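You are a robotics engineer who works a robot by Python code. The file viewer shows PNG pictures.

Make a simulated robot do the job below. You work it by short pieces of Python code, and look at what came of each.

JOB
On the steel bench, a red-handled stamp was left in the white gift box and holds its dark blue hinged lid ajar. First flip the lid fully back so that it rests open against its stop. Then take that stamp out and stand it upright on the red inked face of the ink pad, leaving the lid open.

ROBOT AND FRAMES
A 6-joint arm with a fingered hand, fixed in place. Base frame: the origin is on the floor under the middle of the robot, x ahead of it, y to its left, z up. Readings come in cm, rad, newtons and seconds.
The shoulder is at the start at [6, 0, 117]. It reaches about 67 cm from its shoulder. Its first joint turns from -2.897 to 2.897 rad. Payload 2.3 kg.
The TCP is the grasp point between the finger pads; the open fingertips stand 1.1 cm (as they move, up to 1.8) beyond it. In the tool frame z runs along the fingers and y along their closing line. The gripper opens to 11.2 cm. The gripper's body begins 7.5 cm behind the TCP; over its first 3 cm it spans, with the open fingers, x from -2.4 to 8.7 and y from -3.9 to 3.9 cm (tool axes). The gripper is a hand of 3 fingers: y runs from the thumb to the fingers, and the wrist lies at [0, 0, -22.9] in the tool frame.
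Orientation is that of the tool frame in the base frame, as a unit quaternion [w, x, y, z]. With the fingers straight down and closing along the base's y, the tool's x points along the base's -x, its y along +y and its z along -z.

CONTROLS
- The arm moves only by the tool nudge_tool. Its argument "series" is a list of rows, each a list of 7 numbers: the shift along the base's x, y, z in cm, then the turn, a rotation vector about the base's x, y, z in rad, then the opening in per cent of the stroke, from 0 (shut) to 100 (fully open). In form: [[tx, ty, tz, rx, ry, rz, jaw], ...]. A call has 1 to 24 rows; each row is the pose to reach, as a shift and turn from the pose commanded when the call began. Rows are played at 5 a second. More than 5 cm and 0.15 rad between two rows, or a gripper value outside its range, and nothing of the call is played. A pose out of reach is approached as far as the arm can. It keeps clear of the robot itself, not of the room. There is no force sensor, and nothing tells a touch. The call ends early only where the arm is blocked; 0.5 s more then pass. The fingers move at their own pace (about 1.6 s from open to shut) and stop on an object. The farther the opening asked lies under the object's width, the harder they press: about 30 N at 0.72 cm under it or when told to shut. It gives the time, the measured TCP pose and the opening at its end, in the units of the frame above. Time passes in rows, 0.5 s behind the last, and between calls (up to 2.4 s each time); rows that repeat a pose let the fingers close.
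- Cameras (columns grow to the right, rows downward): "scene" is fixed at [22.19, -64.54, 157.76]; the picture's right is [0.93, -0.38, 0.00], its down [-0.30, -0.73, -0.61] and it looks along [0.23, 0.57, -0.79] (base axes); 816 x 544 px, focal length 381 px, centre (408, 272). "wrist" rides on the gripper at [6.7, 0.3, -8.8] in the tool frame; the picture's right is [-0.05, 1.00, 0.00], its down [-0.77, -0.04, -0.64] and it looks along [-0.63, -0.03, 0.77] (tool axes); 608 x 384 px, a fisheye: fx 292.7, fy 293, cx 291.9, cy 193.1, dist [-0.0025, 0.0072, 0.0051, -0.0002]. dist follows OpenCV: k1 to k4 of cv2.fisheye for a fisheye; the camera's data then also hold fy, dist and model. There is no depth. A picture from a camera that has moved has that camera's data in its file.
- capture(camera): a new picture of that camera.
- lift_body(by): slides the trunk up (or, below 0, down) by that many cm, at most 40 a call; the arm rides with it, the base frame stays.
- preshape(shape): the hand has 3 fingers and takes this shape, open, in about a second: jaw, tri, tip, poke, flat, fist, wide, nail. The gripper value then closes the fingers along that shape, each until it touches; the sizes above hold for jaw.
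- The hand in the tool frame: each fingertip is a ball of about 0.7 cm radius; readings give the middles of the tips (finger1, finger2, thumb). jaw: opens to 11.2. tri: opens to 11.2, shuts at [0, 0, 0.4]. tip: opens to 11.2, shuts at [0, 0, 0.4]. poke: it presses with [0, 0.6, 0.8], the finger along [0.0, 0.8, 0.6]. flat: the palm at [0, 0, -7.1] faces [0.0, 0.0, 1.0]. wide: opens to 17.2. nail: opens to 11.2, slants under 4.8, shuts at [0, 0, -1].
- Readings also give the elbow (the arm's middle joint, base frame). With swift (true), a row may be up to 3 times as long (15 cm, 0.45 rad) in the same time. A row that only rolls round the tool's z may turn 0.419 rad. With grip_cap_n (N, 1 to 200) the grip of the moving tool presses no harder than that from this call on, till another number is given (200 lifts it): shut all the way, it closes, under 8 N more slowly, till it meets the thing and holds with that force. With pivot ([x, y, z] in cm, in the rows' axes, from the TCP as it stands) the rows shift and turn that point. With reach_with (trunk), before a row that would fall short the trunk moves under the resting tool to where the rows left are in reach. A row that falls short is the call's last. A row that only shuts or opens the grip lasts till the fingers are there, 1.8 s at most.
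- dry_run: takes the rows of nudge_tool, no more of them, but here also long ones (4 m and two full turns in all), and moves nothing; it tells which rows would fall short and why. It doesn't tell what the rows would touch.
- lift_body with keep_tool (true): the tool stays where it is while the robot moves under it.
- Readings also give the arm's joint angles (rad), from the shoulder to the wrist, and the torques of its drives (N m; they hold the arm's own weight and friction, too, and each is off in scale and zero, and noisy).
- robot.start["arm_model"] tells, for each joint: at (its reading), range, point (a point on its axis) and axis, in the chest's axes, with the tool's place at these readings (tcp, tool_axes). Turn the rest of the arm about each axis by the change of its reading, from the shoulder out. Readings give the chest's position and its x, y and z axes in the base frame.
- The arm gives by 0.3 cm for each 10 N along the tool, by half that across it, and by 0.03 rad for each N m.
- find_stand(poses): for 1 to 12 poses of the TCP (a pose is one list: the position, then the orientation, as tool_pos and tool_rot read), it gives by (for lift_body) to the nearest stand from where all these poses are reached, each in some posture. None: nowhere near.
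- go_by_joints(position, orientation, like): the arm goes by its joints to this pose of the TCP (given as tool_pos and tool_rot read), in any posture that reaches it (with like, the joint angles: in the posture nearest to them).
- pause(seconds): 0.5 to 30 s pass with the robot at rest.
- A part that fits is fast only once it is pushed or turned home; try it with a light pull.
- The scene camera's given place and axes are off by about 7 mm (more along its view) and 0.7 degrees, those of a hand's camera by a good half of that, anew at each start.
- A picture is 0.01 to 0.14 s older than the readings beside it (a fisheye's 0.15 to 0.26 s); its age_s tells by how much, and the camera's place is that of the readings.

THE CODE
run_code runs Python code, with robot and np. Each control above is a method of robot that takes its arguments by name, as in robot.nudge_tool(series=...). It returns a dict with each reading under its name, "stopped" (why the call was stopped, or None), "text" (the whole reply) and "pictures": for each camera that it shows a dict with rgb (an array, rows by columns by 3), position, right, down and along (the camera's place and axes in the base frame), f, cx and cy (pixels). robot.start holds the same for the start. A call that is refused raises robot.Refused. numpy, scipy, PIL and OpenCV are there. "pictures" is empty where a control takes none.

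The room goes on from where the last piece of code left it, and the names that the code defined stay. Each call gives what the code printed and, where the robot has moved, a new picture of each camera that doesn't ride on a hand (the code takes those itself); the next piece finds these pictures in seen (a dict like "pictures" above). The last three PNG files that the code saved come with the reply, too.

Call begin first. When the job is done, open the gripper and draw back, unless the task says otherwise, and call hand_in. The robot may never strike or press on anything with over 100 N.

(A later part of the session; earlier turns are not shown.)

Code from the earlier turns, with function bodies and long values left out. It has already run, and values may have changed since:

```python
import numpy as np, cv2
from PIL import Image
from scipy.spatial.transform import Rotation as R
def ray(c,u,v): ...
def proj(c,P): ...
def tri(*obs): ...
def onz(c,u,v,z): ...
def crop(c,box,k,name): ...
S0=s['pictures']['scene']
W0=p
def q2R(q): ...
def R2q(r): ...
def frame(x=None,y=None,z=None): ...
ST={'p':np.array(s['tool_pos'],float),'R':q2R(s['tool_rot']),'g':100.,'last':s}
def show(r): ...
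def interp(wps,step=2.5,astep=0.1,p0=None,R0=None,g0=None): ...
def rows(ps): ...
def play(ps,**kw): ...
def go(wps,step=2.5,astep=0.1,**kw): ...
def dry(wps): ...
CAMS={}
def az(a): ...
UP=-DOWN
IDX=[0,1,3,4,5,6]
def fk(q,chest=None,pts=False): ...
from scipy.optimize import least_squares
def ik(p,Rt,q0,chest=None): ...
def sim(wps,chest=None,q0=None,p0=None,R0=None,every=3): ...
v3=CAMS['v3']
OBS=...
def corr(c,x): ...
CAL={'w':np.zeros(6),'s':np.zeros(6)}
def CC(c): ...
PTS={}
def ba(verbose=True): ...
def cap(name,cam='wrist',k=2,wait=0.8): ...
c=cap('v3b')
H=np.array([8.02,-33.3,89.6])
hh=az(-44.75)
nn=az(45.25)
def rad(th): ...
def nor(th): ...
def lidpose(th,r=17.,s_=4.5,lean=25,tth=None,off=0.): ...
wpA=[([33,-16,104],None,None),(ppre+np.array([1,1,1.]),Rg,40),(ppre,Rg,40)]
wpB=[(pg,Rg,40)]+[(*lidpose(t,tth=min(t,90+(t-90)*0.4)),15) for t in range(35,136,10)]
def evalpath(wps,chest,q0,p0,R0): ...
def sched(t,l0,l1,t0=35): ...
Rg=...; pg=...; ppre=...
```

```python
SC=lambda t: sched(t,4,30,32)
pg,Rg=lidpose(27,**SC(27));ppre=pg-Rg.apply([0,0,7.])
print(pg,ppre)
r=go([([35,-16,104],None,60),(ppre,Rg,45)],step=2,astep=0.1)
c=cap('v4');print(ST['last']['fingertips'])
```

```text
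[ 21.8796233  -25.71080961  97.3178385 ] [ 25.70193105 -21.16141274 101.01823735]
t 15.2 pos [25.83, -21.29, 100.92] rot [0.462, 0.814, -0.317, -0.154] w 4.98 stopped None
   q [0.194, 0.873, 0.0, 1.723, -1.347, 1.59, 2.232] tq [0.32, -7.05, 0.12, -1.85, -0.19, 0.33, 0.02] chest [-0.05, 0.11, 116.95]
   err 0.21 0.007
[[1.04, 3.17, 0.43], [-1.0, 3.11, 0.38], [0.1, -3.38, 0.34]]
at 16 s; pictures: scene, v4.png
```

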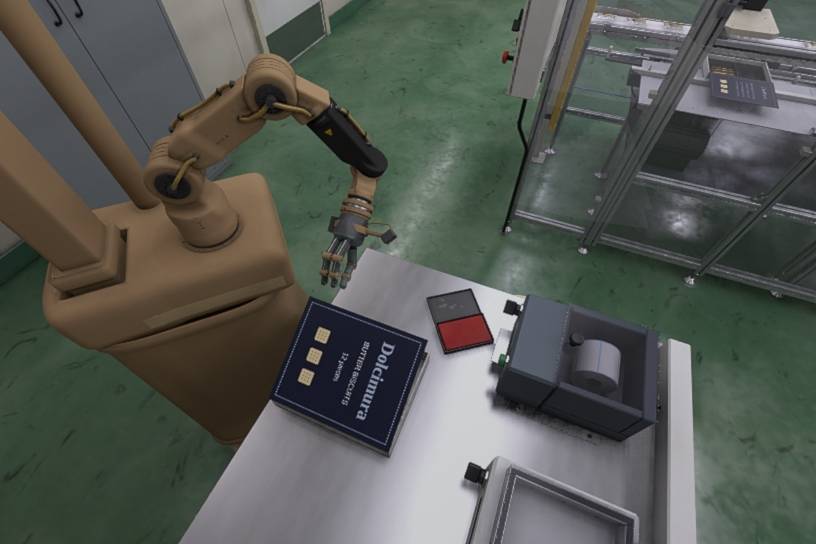

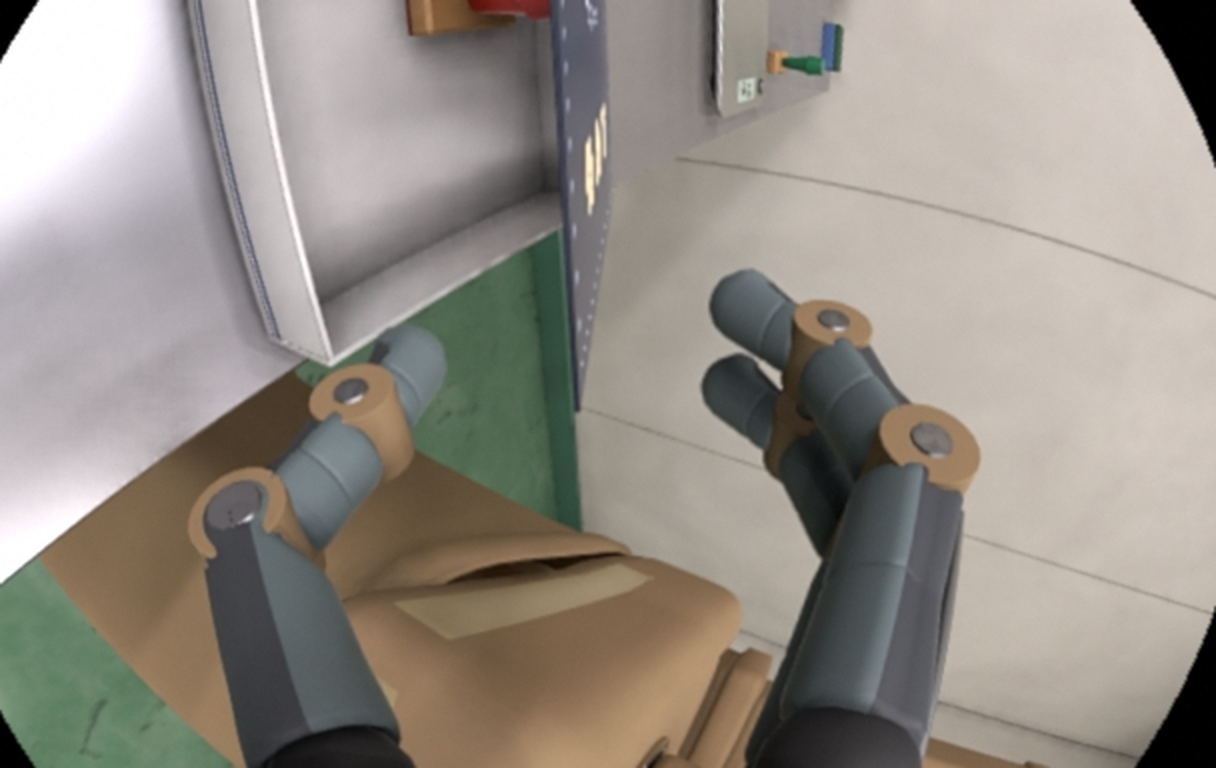

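```python
print([ (n,proj(CC('v4'),PTS[n]).round(1)*2) for n in ['F1','H1','R1','B1']])
r=go([(pg,Rg,45)],step=1.2)
r=go([(None,None,12),(None,None,12),(None,None,12)],grip_cap_n=8)
c=cap('v5');print(ST['last']['fingertips'],ST['last']['gripper_width'])
```

```text
[('F1', array([575., 405.])), ('H1', array([610.4, 200. ])), ('R1', array([331.4, 363. ])), ('B1', array([274. , 338.2]))]
t 17.6 pos [22.02, -25.83, 97.17] rot [0.462, 0.814, -0.317, -0.154] w 4.98 stopped None
   q [0.363, 0.944, 0.0, 1.836, -1.457, 1.377, 2.428] tq [0.31, -6.04, -0.03, -1.94, -0.16, 0.61, 0.01] chest [-0.08, 0.08, 116.95]
   err 0.24 0.007
t 19.3 pos [22.03, -25.82, 97.19] rot [0.462, 0.814, -0.317, -0.154] w 1.3 stopped None
   q [0.363, 0.944, 0.0, 1.836, -1.457, 1.377, 2.428] tq [0.1, -6.61, -0.1, -1.5, -0.11, 0.48, 0.04] chest [-0.07, 0.08, 116.95]
   err 0.23 0.007
[[1.0, 1.3, 0.54], [-1.04, 1.34, 0.57], [0.01, -1.37, 0.23]] 1.29
at 20 s; pictures: scene, v5.png
```

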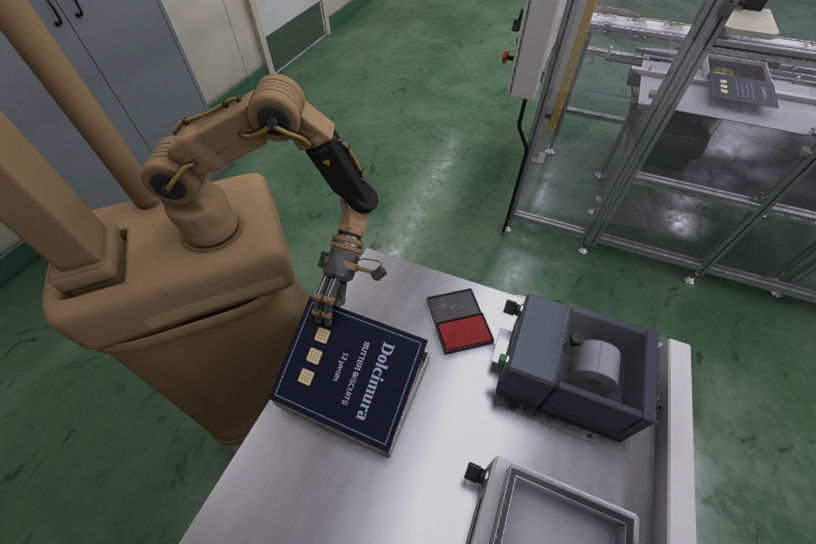

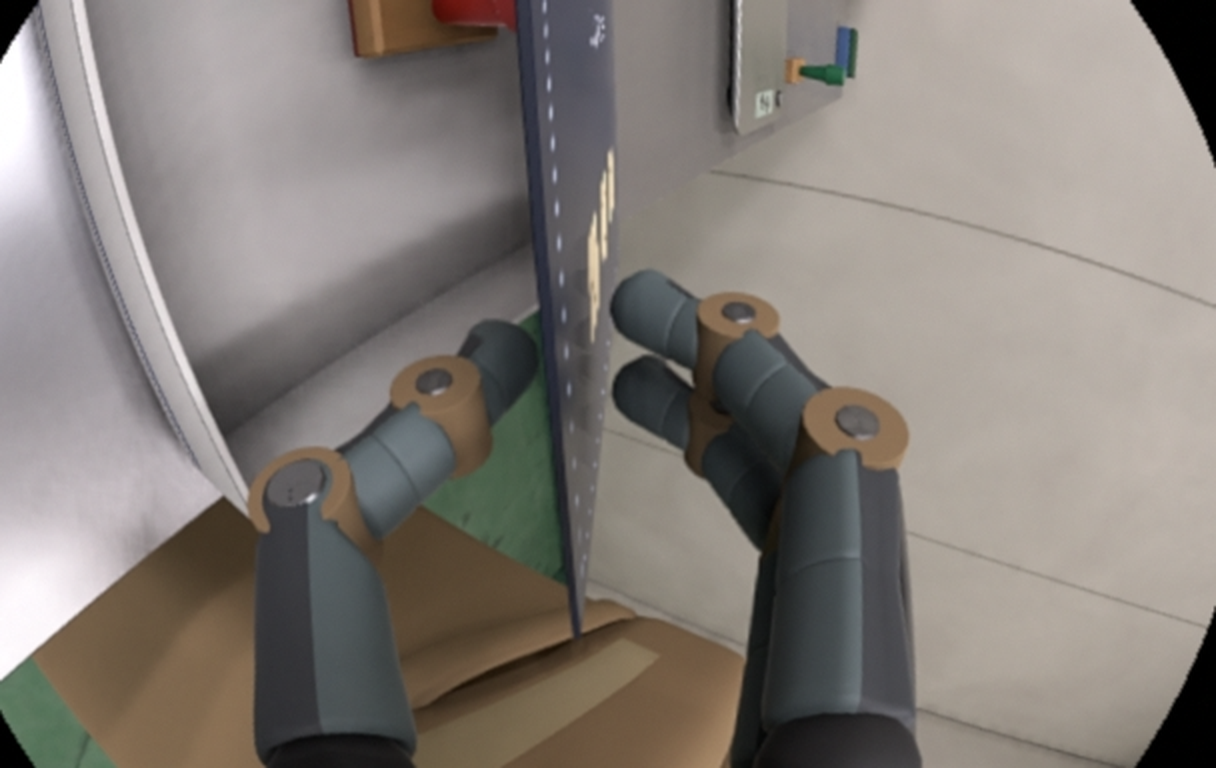

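```python
def arc(t0,t1,dt=2.5,g=None,**kw):
    n=int(np.ceil(abs(t1-t0)/dt));g=ST['g'] if g is None else g
    return [(*lidpose(t,**SC(t),**kw),g) for t in np.linspace(t0,t1,n+1)[1:]]
r=play(arc(27,30,1)+arc(30,65))
c=cap('v6')
```

```text
t 24.0 pos [16.47, -31.42, 104.96] rot [0.196, 0.909, -0.365, -0.042] w 1.29 stopped None
   q [0.995, 0.351, 0.0, 1.927, -0.784, 0.906, 1.478] tq [0.57, -5.78, 0.05, -3.05, -0.1, 0.03, 0.01] chest [-0.21, 0.04, 117.09]
   err 0.21 0.006
at 25 s; pictures: scene, v6.png
```

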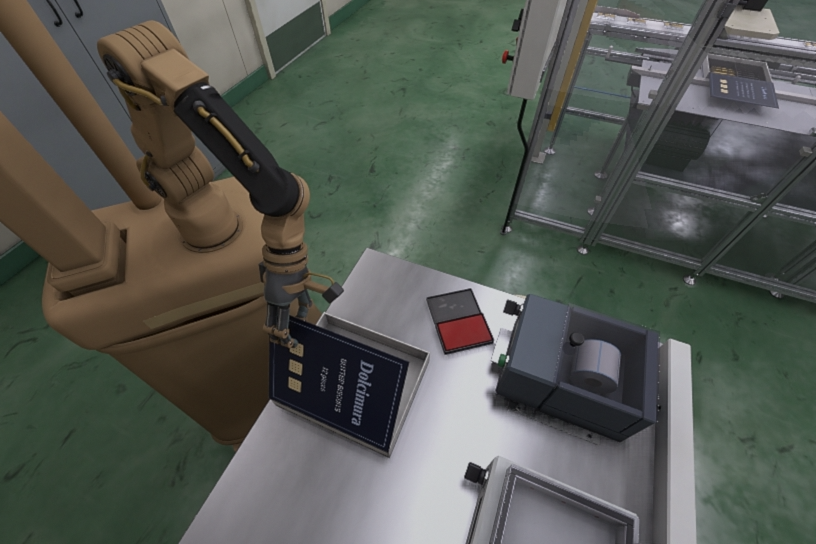

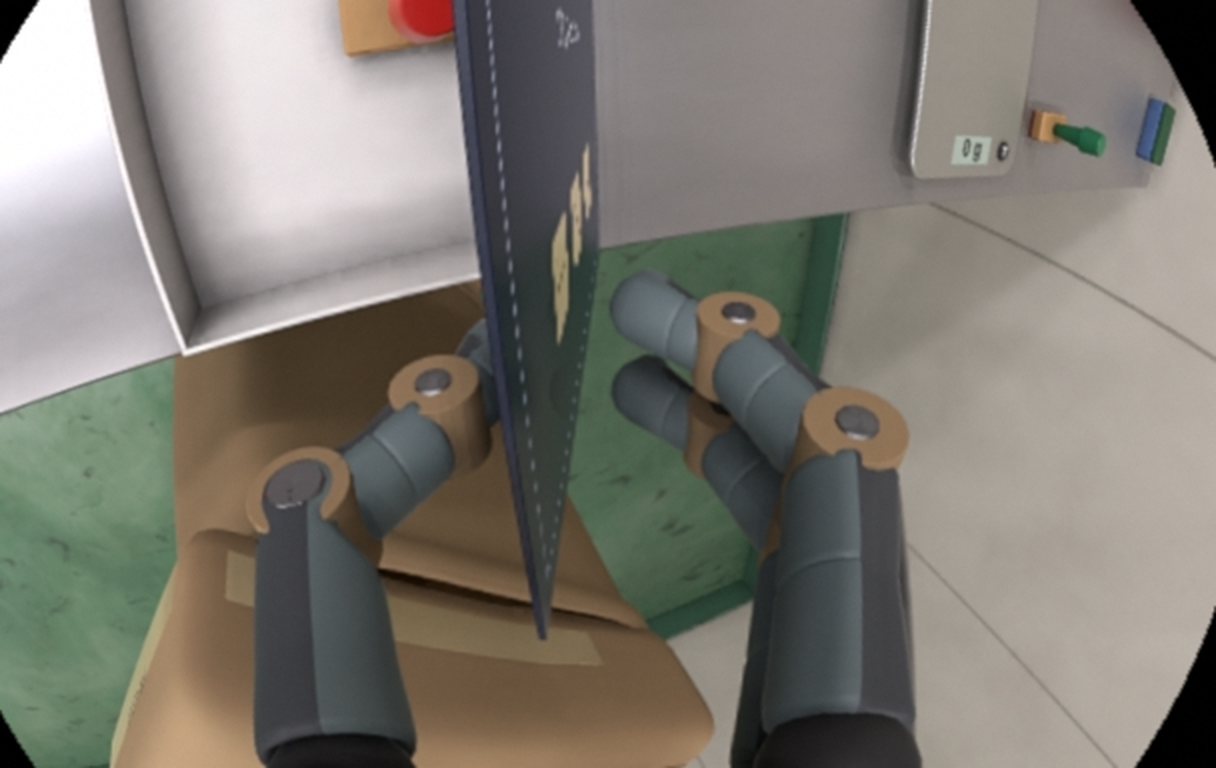

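```python
r=play(arc(65,98,2))
c=cap('v7')
```

```text
t 28.6 pos [9.68, -38.38, 106.36] rot [0.03, 0.911, -0.381, 0.153] w 1.29 stopped None
   q [1.63, 0.539, 0.0, 1.506, 0.023, 1.127, 0.257] tq [-0.39, -5.96, -0.05, -3.56, 0.11, 0.07, 0.01] chest [-0.25, -0.0, 117.09]
   err 0.28 0.007
at 29 s; pictures: scene, v7.png
```

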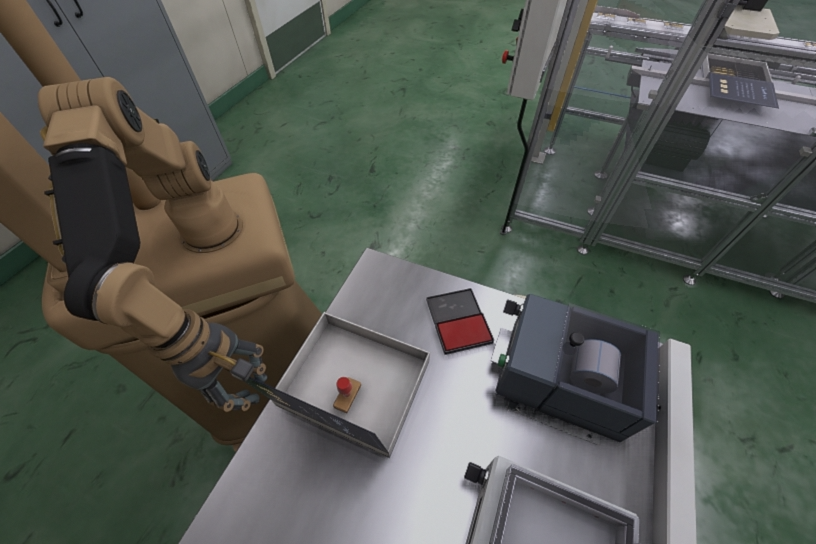

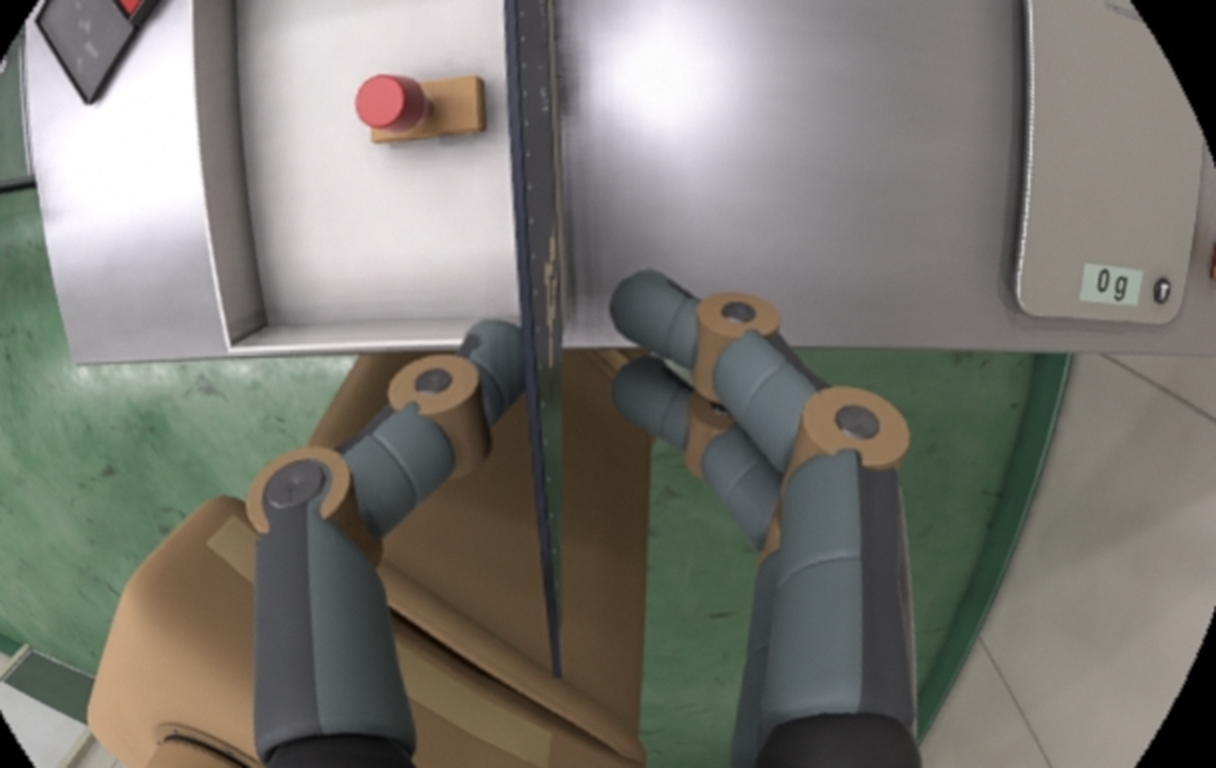

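```python
def gray(c): return cv2.cvtColor(c['rgb'],cv2.COLOR_RGB2GRAY)
SREF=seen['scene']
def track(c,pts,ref=None):
    ref=SREF if ref is None else ref
    a=cv2.equalizeHist(gray(ref));b=cv2.equalizeHist(gray(c))
    p0=np.array(pts,np.float32).reshape(-1,1,2)
    p1,st,er=cv2.calcOpticalFlowPyrLK(gray(ref),gray(c),p0,None,winSize=(15,15),maxLevel=2)
    return (p1-p0).reshape(-1,2).round(2)
BP=[(429,353),(326,314),(390,452),(344,386)]
def step_to(t0,t1,name):
    r=play(arc(t0,t1,1.5));c=cap(name);sc=robot.capture(camera='scene')['pictures']['scene'];CAMS[name+'s']=sc
    print(t1,track(sc,BP).tolist())
step_to(98,104,'v8')
```

```text
t 31.1 pos [8.5, -39.57, 106.0] rot [0.018, 0.905, -0.385, 0.182] w 1.29 stopped None
   q [1.7, 0.611, 0.0, 1.419, 0.08, 1.187, 0.15] tq [0.01, -7.21, -0.02, -3.08, 0.2, -0.01, 0.03] chest [-0.26, -0.01, 117.09]
   err 0.27 0.005
104 [[-0.009999999776482582, -0.0], [-0.0, 0.009999999776482582], [-1.3700000047683716, 2.390000104904175], [0.05999999865889549, -0.029999999329447746]]
at 32 s; pictures: scene, v8.png
```

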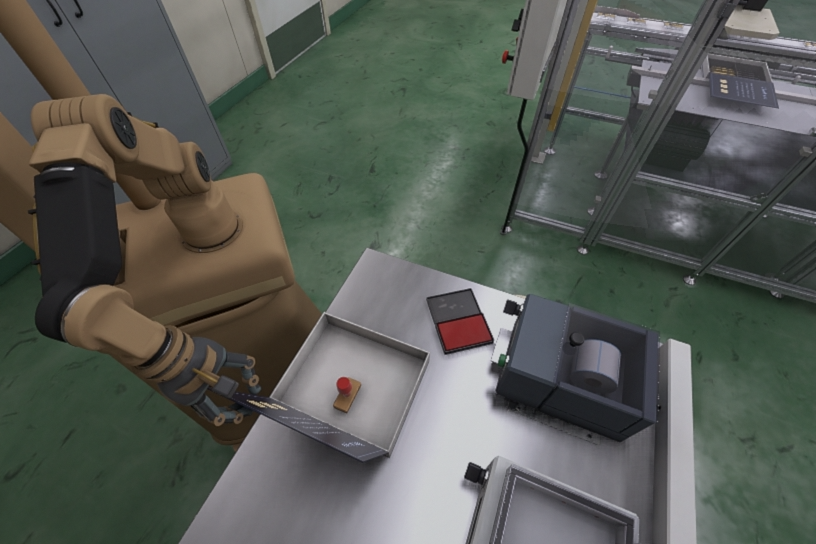

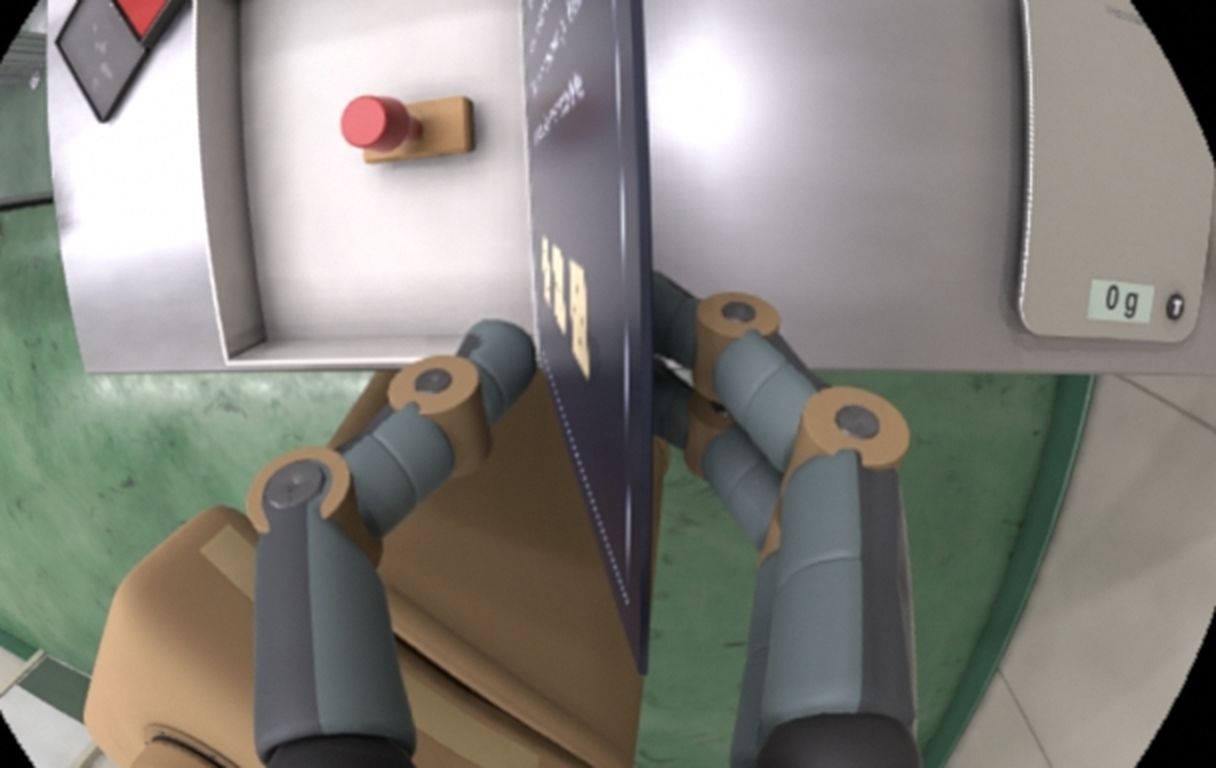

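```python
r=go([(None,None,18),(None,None,24),(None,None,30),(None,None,30)])
step_to(104,110,'v9')
```

```text
t 33.8 pos [8.51, -39.56, 106.0] rot [0.018, 0.905, -0.385, 0.182] w 3.12 stopped None
   q [1.698, 0.611, 0.0, 1.419, 0.08, 1.187, 0.15] tq [0.06, -6.68, 0.03, -3.28, 0.14, 0.08, 0.03] chest [-0.25, -0.0, 117.09]
   err 0.27 0.005
t 35.1 pos [7.35, -40.48, 105.47] rot [0.006, 0.898, -0.385, 0.215] w 3.16 stopped None
   q [1.766, 0.691, 0.0, 1.326, 0.133, 1.258, 0.04] tq [-0.43, -6.68, 0.08, -3.64, 0.15, 0.09, 0.06] chest [0.01, -0.04, 116.99]
   err 0.28 0.007
110 [[-0.03999999910593033, -0.009999999776482582], [0.009999999776482582, -0.019999999552965164], [-1.0800000429153442, 2.0], [0.05000000074505806, -0.029999999329447746]]
at 36 s; pictures: scene, v9.png
```

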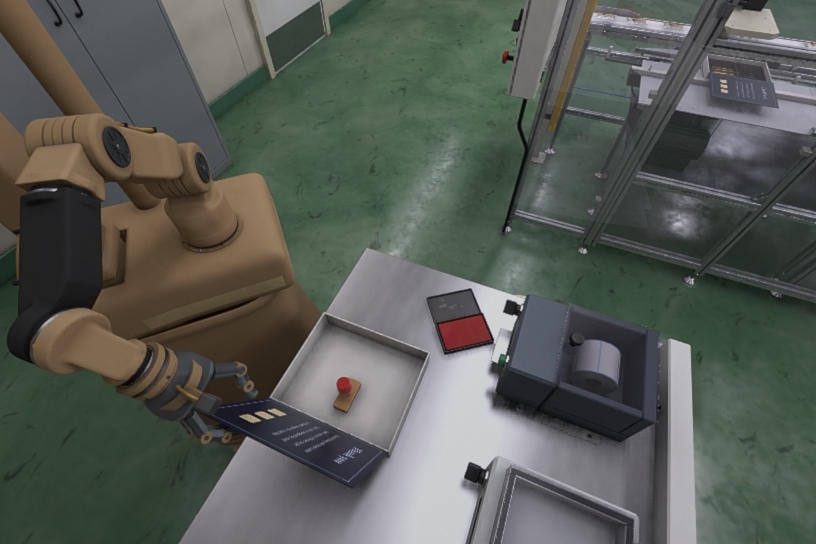

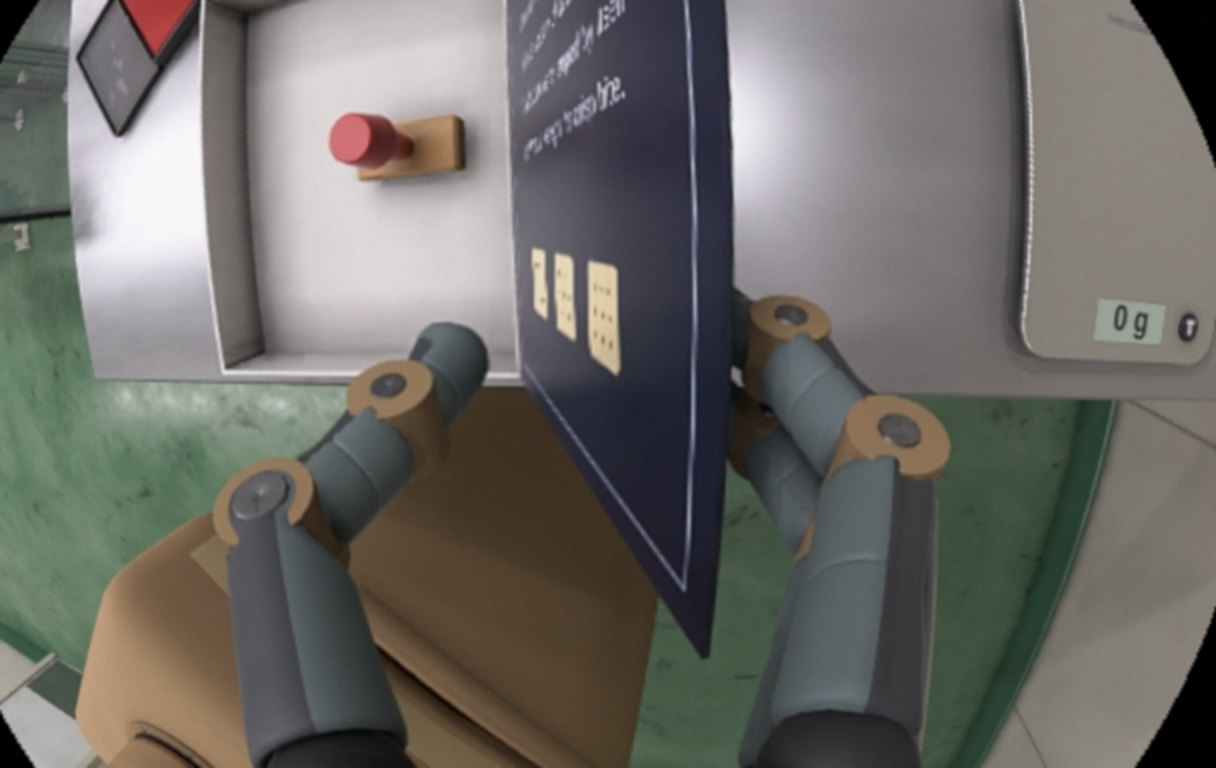

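```python
def SC(t):
    d=sched(t,4,30,32)
    if t>110:
        d=dict(lean=np.interp(t,[110,125,140],[22.9,38,55]),tth=np.interp(t,[110,125,140],[98.9,110,122]))
    return d
q=sim(arc(110,140,5),every=1)
step_to(110,117,'v10')
```

```text
0 [  6.2 -41.6 105. ] q [ 1.85  0.78  1.23  0.21  1.34 -0.08] e 0.0 elbow [  1. -18. 131.] wrist [ -5. -37. 125.]
1 [  5.2 -42.5 104.3] q [ 1.92  0.88  1.14  0.28  1.42 -0.17] e 0.0 elbow [ -0. -18. 129.] wrist [ -7. -38. 123.]
2 [  4.4 -43.4 103.5] q [ 1.98  0.99  1.03  0.34  1.5  -0.24] e 0.0 elbow [ -2. -19. 127.] wrist [-10. -38. 120.]
3 [  3.5 -44.2 102.6] q [ 2.03  1.12  0.91  0.41  1.59 -0.3 ] e 0.0 elbow [ -3. -20. 124.] wrist [-12. -38. 118.]
4 [  2.8 -45.  101.6] q [ 2.07  1.25  0.77  0.47  1.67 -0.32] e 0.0 elbow [ -5. -20. 121.] wrist [-14. -38. 115.]
5 [  2.  -45.7 100.5] q [ 2.11  1.42  0.58  0.52  1.76 -0.32] e 0.0 elbow [ -6. -20. 118.] wrist [-16. -37. 112.]
t 37.3 pos [5.95, -41.8, 104.86] rot [-0.011, 0.874, -0.395, 0.283] w 3.16 stopped None
   q [1.869, 0.813, 0.0, 1.211, 0.253, 1.356, -0.112] tq [0.45, -7.03, -0.15, -3.1, 0.31, 0.24, -0.02] chest [0.0, -0.05, 116.99]
   err 0.25 0.003
117 [[-0.07000000029802322, 0.029999999329447746], [-0.0, -0.0], [-1.0700000524520874, 2.059999942779541], [0.05999999865889549, -0.05999999865889549]]
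at 38 s; pictures: scene, v10.png
```

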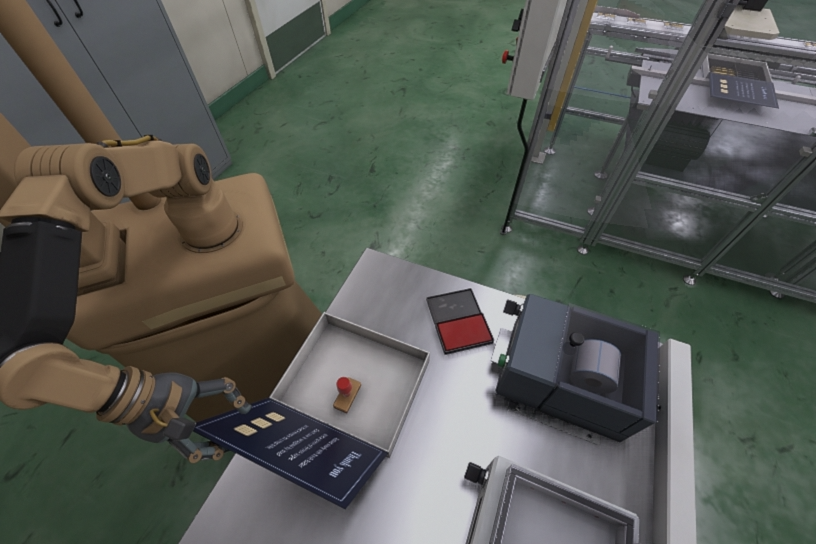

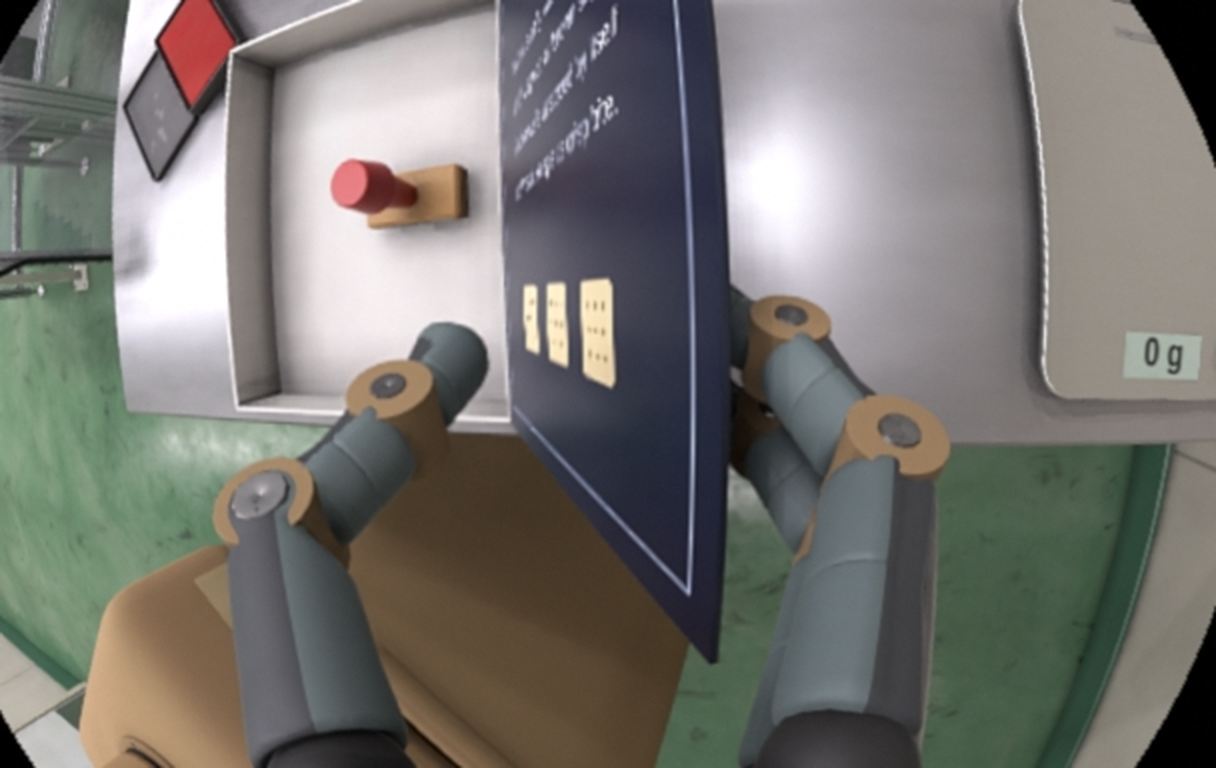

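```python
step_to(117,124,'v11')
```

```text
t 39.5 pos [4.59, -43.27, 103.63] rot [-0.027, 0.844, -0.406, 0.35] w 3.16 stopped None
   q [1.953, 0.963, 0.0, 1.065, 0.344, 1.466, -0.218] tq [-0.15, -8.28, 0.13, -2.87, 0.35, 0.31, 0.03] chest [-0.01, -0.06, 116.99]
   err 0.11 0.003
124 [[-0.07999999821186066, 0.03999999910593033], [-0.009999999776482582, 0.009999999776482582], [-1.090000033378601, 2.200000047683716], [0.05000000074505806, -0.05999999865889549]]
at 40 s; pictures: scene, v11.png
```

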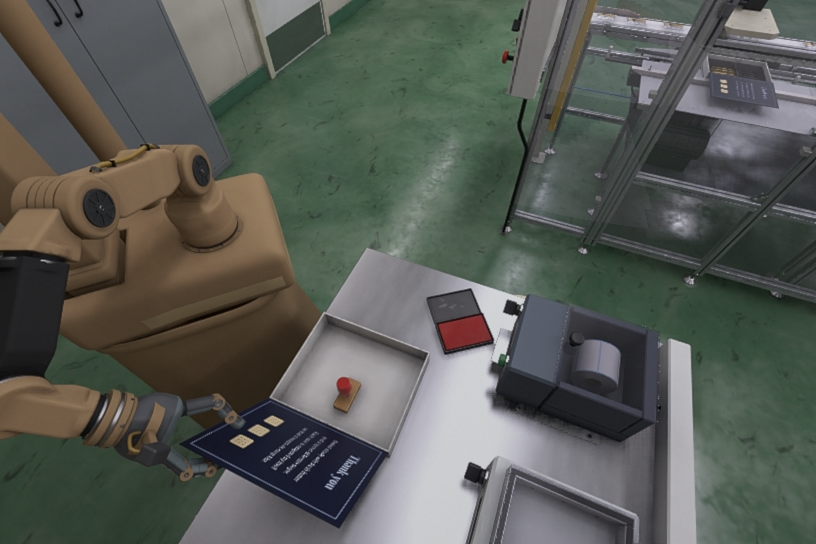

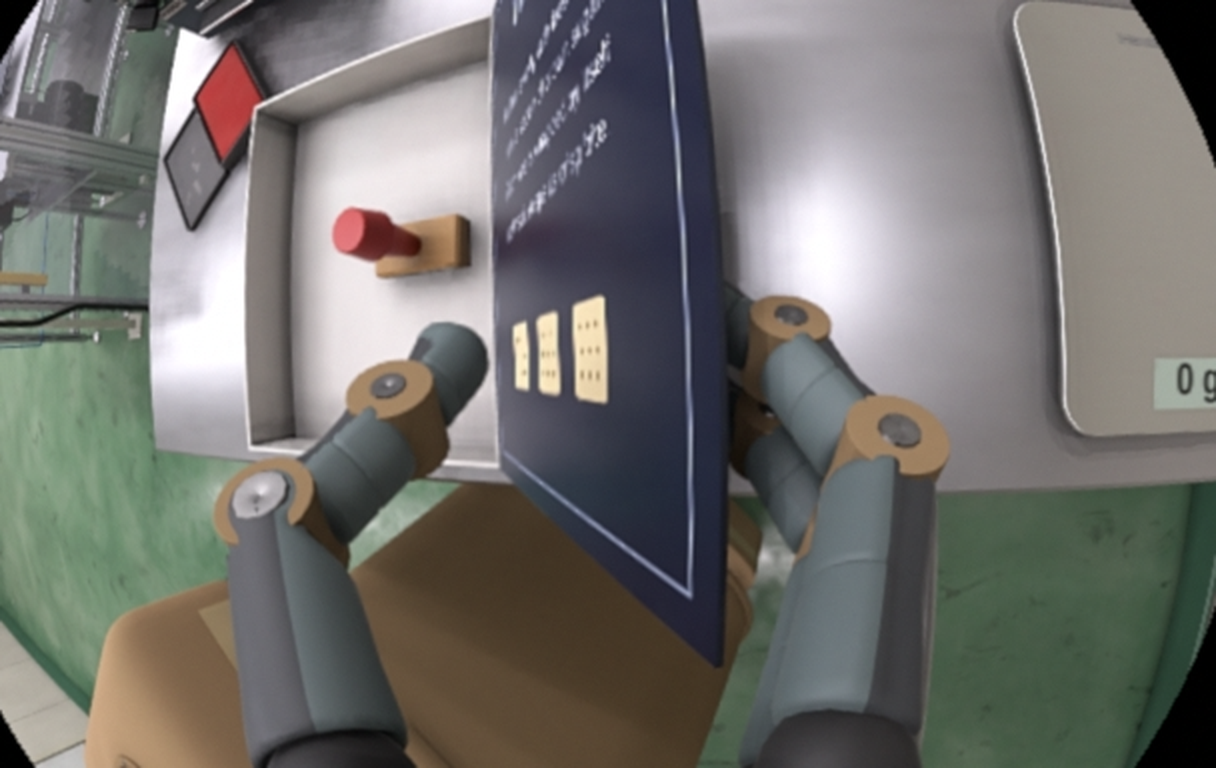

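```python
def SC(t):
    d=sched(t,4,30,32)
    if t>110:
        d=dict(lean=np.interp(t,[110,125,140,160,180],[22.9,38,58,75,85]),tth=np.interp(t,[110,125,140,160,180],[98.9,110,125,148,172]))
    return d
for dz in [0,-8,-16]:
    print(dz);ch=np.array([0,0,117.+dz]);q0,e=ik(ST['p'],ST['R'],ST['last']['joint angles'],ch);print(e)
    q=sim(arc(124,184,10),chest=ch,q0=q0,every=2)
step_to(124,131,'v12')
```

```text
0
7.864262922203126e-07
0 [  3.7 -44.  102.8] q [ 2.02  1.1   0.94  0.41  1.57 -0.29] e 0.0 elbow [ -3. -20. 125.] wrist [-12. -38. 118.]
2 [  2.2 -45.5 100.7] q [ 2.11  1.42  0.57  0.52  1.78 -0.3 ] e 0.0 elbow [ -6. -20. 117.] wrist [-16. -37. 111.]
3 [  1.5 -46.2  99.6] q [ 2.14  1.64  0.27  0.58  1.87 -0.2 ] e 0.35 elbow [ -6. -19. 112.] wrist [-17. -37. 108.]
4 [  1.  -46.8  98.3] q [ 2.16  1.71  0.27  0.67  1.84 -0.17] e 0.99 elbow [ -6. -19. 111.] wrist [-18. -36. 105.]
5 [  0.5 -47.3  97.1] q [ 2.18  1.77  0.27  0.77  1.81 -0.12] e 1.63 elbow [ -6. -18. 110.] wrist [-18. -35. 103.]
6 [  0.1 -47.7  95.7] q [ 2.18  1.82  0.27  0.85  1.78 -0.07] e 2.1 elbow [ -6. -18. 108.] wrist [-18. -34. 100.]
7 [ -0.3 -48.1  94.3] q [ 2.19  1.88  0.27  0.94  1.75 -0.01] e 2.57 elbow [ -6. -17. 107.] wrist [-17. -33.  98.]
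8 [ -0.5 -48.3  92.8] q [2.19 1.92 0.27 1.   1.72 0.06] e 2.96 elbow [ -6. -17. 106.] wrist [-17. -32.  96.]
9 [ -0.7 -48.5  91.4] q [2.19 1.97 0.27 1.07 1.68 0.13] e 3.35 elbow [ -5. -16. 105.] wrist [-16. -31.  95.]
10 [ -0.7 -48.5  88.4] q [2.19 2.04 0.27 1.15 1.62 0.21] e 4.01 elbow [ -5. -16. 104.] wrist [-15. -30.  92.]
-8
1.1560493121698414e-05
0 [  3.7 -44.  102.8] q [ 2.02  0.98  0.8   0.28  1.8  -0.19] e 0.0 elbow [ -3. -19. 119.] wrist [-12. -38. 118.]
2 [  2.2 -45.5 100.7] q [ 2.11  1.2   0.65  0.47  1.88 -0.21] e 0.0 elbow [ -5. -19. 114.] wrist [-16. -37. 111.]
4 [  1.  -46.8  98.3] q [ 2.16  1.53  0.27  0.61  1.97 -0.06] e 0.05 elbow [ -7. -19. 107.] wrist [-18. -37. 105.]
5 [  0.5 -47.3  97.1] q [ 2.18  1.6   0.27  0.71  1.94 -0.02] e 0.37 elbow [ -7. -19. 105.] wrist [-19. -36. 102.]
6 [  0.1 -47.7  95.7] q [2.19 1.66 0.27 0.79 1.9  0.04] e 0.54 elbow [ -7. -18. 104.] wrist [-19. -35.  99.]
7 [ -0.3 -48.1  94.3] q [2.19 1.72 0.27 0.87 1.87 0.09] e 0.73 elbow [ -7. -18. 103.] wrist [-19. -35.  97.]
8 [ -0.5 -48.3  92.8] q [2.2  1.77 0.27 0.93 1.84 0.16] e 0.89 elbow [ -7. -18. 102.] wrist [-18. -34.  95.]
9 [ -0.7 -48.5  91.4] q [2.2  1.81 0.27 0.99 1.81 0.23] e 1.05 elbow [ -6. -17. 101.] wrist [-18. -34.  93.]
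10 [ -0.7 -48.5  88.4] q [2.19 1.89 0.27 1.07 1.75 0.3 ] e 1.35 elbow [ -6. -17.  99.] wrist [-17. -32.  90.]
-16
0.7454678195667335
0 [  3.7 -44.  102.8] q [ 2.03  1.05  0.27  0.09  2.21 -0.07] e 0.55 elbow [ -3. -19. 110.] wrist [-12. -37. 118.]
1 [  2.9 -44.9 101.8] q [ 2.08  1.13  0.27  0.24  2.17 -0.05] e 0.42 elbow [ -4. -19. 108.] wrist [-14. -37. 115.]
2 [  2.2 -45.5 100.7] q [ 2.11  1.21  0.27  0.36  2.13 -0.02] e 0.25 elbow [ -5. -19. 106.] wrist [-16. -37. 111.]
3 [  1.5 -46.2  99.6] q [2.14 1.28 0.27 0.48 2.09 0.02] e 0.12 elbow [ -6. -19. 105.] wrist [-18. -37. 108.]
4 [  1.  -46.8  98.3] q [2.16 1.35 0.27 0.58 2.05 0.07] e 0.05 elbow [ -7. -19. 103.] wrist [-18. -37. 105.]
6 [  0.1 -47.7  95.7] q [2.19 1.39 0.46 0.76 1.95 0.09] e 0.0 elbow [ -7. -19. 102.] wrist [-19. -36.  99.]
8 [ -0.5 -48.3  92.8] q [2.2  1.44 0.59 0.9  1.89 0.15] e 0.0 elbow [ -7. -19. 101.] wrist [-19. -35.  94.]
10 [ -0.7 -48.5  88.4] q [2.2  1.54 0.67 1.03 1.82 0.22] e 0.0 elbow [ -7. -19.  99.] wrist [-18. -34.  89.]
t 41.7 pos [3.52, -44.45, 102.4] rot [-0.048, 0.795, -0.422, 0.433] w 3.16 stopped None
   q [2.035, 1.15, 0.0, 0.895, 0.449, 1.606, -0.307] tq [0.04, -8.22, -0.16, -3.52, 0.34, 0.58, -0.02] chest [-0.02, -0.05, 116.99]
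   err 0.17 0.006
131 [[-0.10000000149011612, 0.07999999821186066], [-0.019999999552965164, 0.029999999329447746], [-1.1200000047683716, 2.259999990463257], [0.029999999329447746, -0.019999999552965164]]
at 42 s; pictures: scene, v12.png
```

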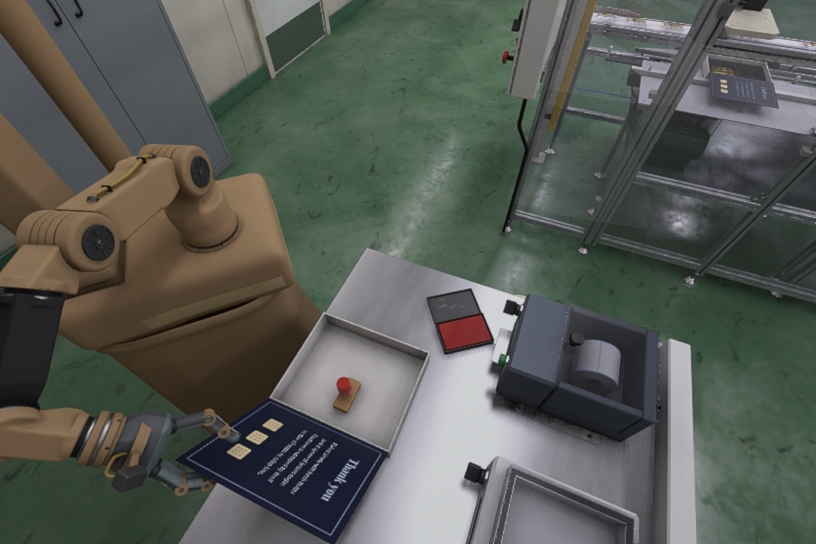

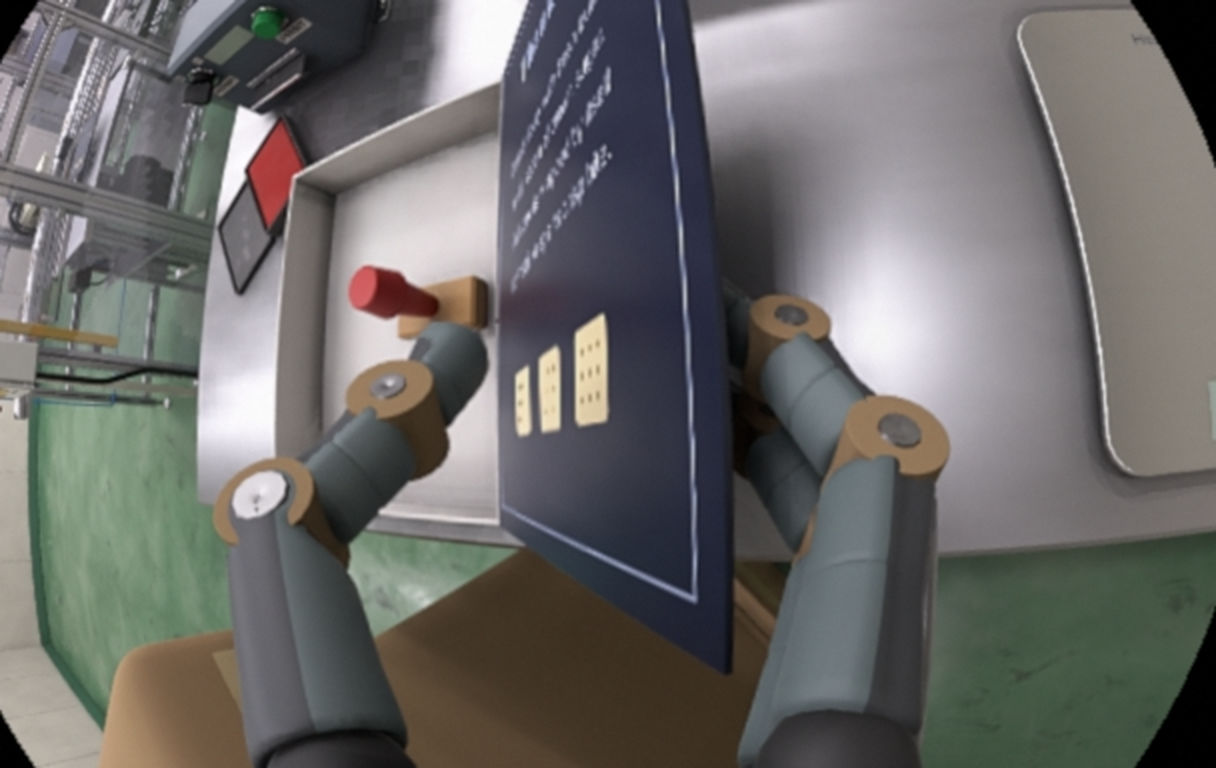

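```python
r=robot.lift_body(by=-8,keep_tool=True);ST['last']=r;show(r)
def SC(t):
    d=sched(t,4,30,32)
    if t>110:
        d=dict(lean=np.interp(t,[110,125,131,140,160,180],[22.9,38,46,60,80,88]),tth=np.interp(t,[110,125,140,160,180],[98.9,110,125,148,172]),
               r=np.interp(t,[131,150,170],[17,16,15.5]),s_=np.interp(t,[131,150],[4.5,3.5]))
    return d
q=sim(arc(131,181,10),every=2)
step_to(131,138,'v13')
```

```text
t 44.1 pos [3.52, -44.45, 102.45] rot [-0.047, 0.796, -0.422, 0.432] w 3.16 stopped None
   q [2.033, 1.012, 0.0, 0.791, 0.335, 1.799, -0.201] tq [0.49, -7.69, 0.05, -3.5, 0.4, 0.52, -0.02] chest [-0.26, 0.04, 109.1]
0 [  2.6 -44.8 101.2] q [ 2.1   1.08  0.84  0.47  1.79 -0.26] e 0.0 elbow [ -5. -19. 117.] wrist [-15. -37. 113.]
2 [  1.2 -45.4  98.7] q [ 2.17  1.25  0.85  0.68  1.82 -0.32] e 0.0 elbow [ -7. -19. 114.] wrist [-18. -35. 106.]
4 [  0.4 -46.   96. ] q [ 2.2   1.4   0.83  0.84  1.83 -0.29] e 0.0 elbow [ -8. -19. 110.] wrist [-19. -34.  99.]
6 [ -0.1 -46.5  93.4] q [ 2.21  1.53  0.79  0.97  1.83 -0.19] e 0.0 elbow [ -8. -18. 107.] wrist [-18. -32.  95.]
8 [ -0.4 -46.8  89.3] q [2.21 1.72 0.66 1.08 1.8  0.05] e 0.0 elbow [ -7. -18. 103.] wrist [-17. -31.  89.]
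t 45.6 pos [2.35, -44.93, 100.6] rot [-0.058, 0.727, -0.446, 0.519] w 3.16 stopped None
   q [2.112, 1.107, 0.0, 0.874, 0.546, 1.775, -0.298] tq [0.57, -8.03, 0.27, -3.28, 0.37, 0.63, 0.02] chest [-0.27, 0.04, 109.15]
   err 0.17 0.004
138 [[-0.10999999940395355, 0.05999999865889549], [-0.05999999865889549, 0.0], [-1.1100000143051147, 2.2699999809265137], [0.07000000029802322, 0.0]]
at 46 s; pictures: scene, v13.png
```

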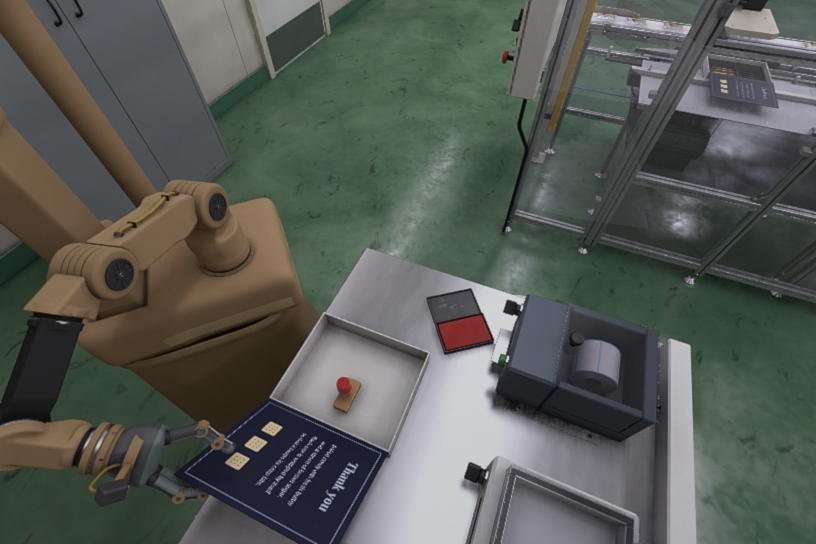

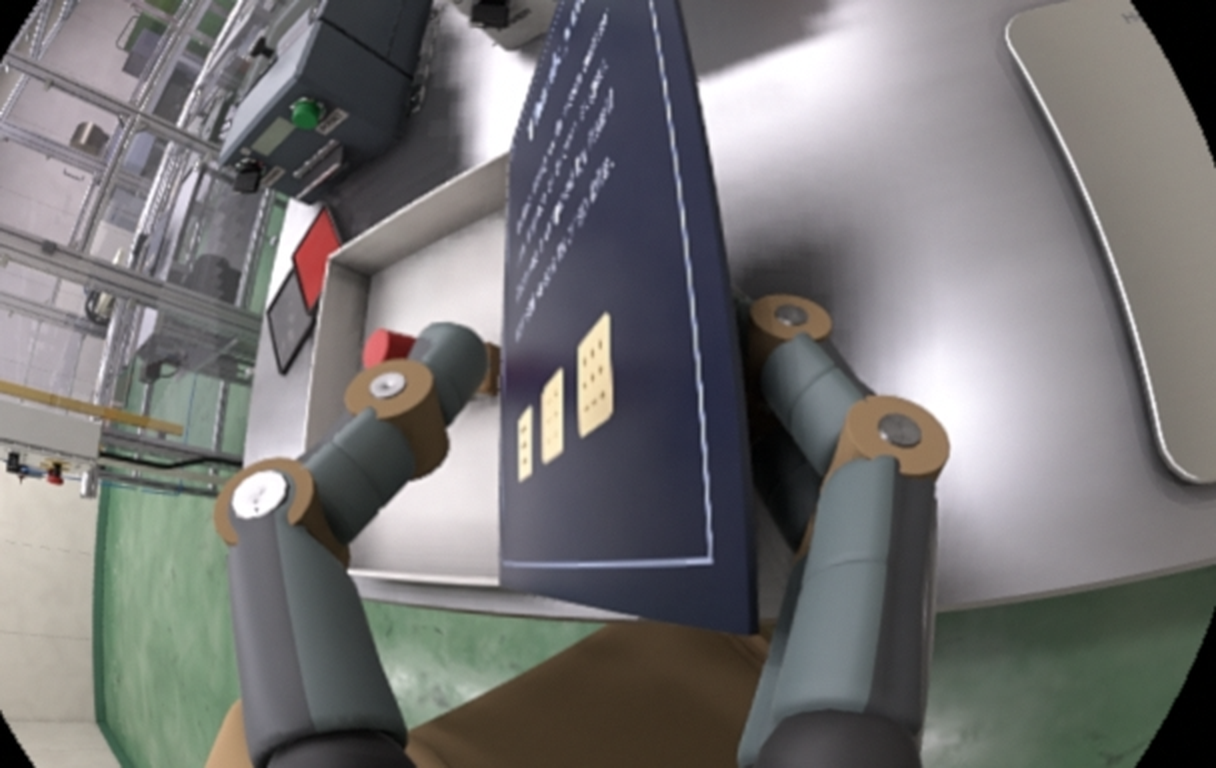

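```python
def biscuits(c):
    im=c['rgb'].astype(int);sub=im[405:500,200:300]
    m=((sub[...,0]>140)&(sub[...,1]>125)&(sub[...,0]-sub[...,2]>25)&(sub[...,0]-sub[...,1]<32)).astype(np.uint8)
    m=cv2.morphologyEx(m,cv2.MORPH_CLOSE,np.ones((2,2),np.uint8))
    n,l,st,ce=cv2.connectedComponentsWithStats(m)
    out=[ce[i]+[200,405] for i in range(1,n) if st[i,4]>60]
    return sorted(out,key=lambda a:-a[0])
def lidang(c):
    out=[]
    for uv in biscuits(c):
        o,d=ray(CC(c),*uv);t=(5.35-(o-H)@hh)/(d@hh);P=o+t*d-H
        out.append(uv.round(1).tolist())
    return out
def fitang(c,rs=(5.9,9.85,13.8)):
    b=biscuits(c)
    if len(b)<2: return None
    b=b[:3]
    f=lambda x: np.concatenate([proj(CC(c),H+x[1]*hh+r_*rad(x[0]))-uv for r_,uv in zip(rs,b)])
    o=least_squares(f,[140,5.3]);return o.x.round(1),np.abs(o.fun).max().round(1)
for n in ['b1','b2','b3']:
    P=PTS[n]-H;print(n,P@hh,np.hypot(P@nn,P[2]))
for n in ['v9s','v10s','v11s','v12s','v13s']: print(n,lidang(CAMS[n]),fitang(CAMS[n]))
step_to(138,145,'v14');print(lidang(CAMS['v14s']),fitang(CAMS['v14s']))
```

```text
b1 5.371942680681502 13.948064819578288
b2 5.348124431759775 9.996529451724426
b3 5.305153797852585 5.980933764228473
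v9s [[264.9, 415.7], [250.8, 418.9]] (array([123.5,   3.3]), np.float64(2.1))
v10s [[275.8, 417.3], [261.9, 423.5], [246.2, 430.6]] (array([121.9,   5.3]), np.float64(0.1))
v11s [[274.4, 421.5], [259.4, 431.0], [242.4, 441.8]] (array([128.9,   5.2]), np.float64(0.1))
v12s [[273.4, 425.5], [257.5, 438.0], [239.7, 452.0]] (array([135.8,   5.2]), np.float64(0.2))
v13s [[272.4, 429.1], [256.4, 444.4], [237.9, 461.6]] (array([142.8,   5.2]), np.float64(0.1))
t 47.8 pos [1.4, -45.48, 98.97] rot [-0.077, 0.661, -0.472, 0.578] w 3.16 stopped None
   q [2.159, 1.23, 0.0, 0.85, 0.67, 1.812, -0.332] tq [-0.07, -8.8, 0.1, -2.87, 0.45, 0.57, -0.03] chest [-0.23, -0.05, 109.34]
   err 0.12 0.007
145 [[-0.15000000596046448, 0.07000000029802322], [-0.05999999865889549, -0.009999999776482582], [-1.149999976158142, 2.380000114440918], [0.07000000029802322, 0.03999999910593033]]
[[272.1, 432.7], [255.6, 450.4], [237.2, 470.3]] (array([150.1,   5.2]), np.float64(0.2))
at 49 s; pictures: scene, v14.png
```

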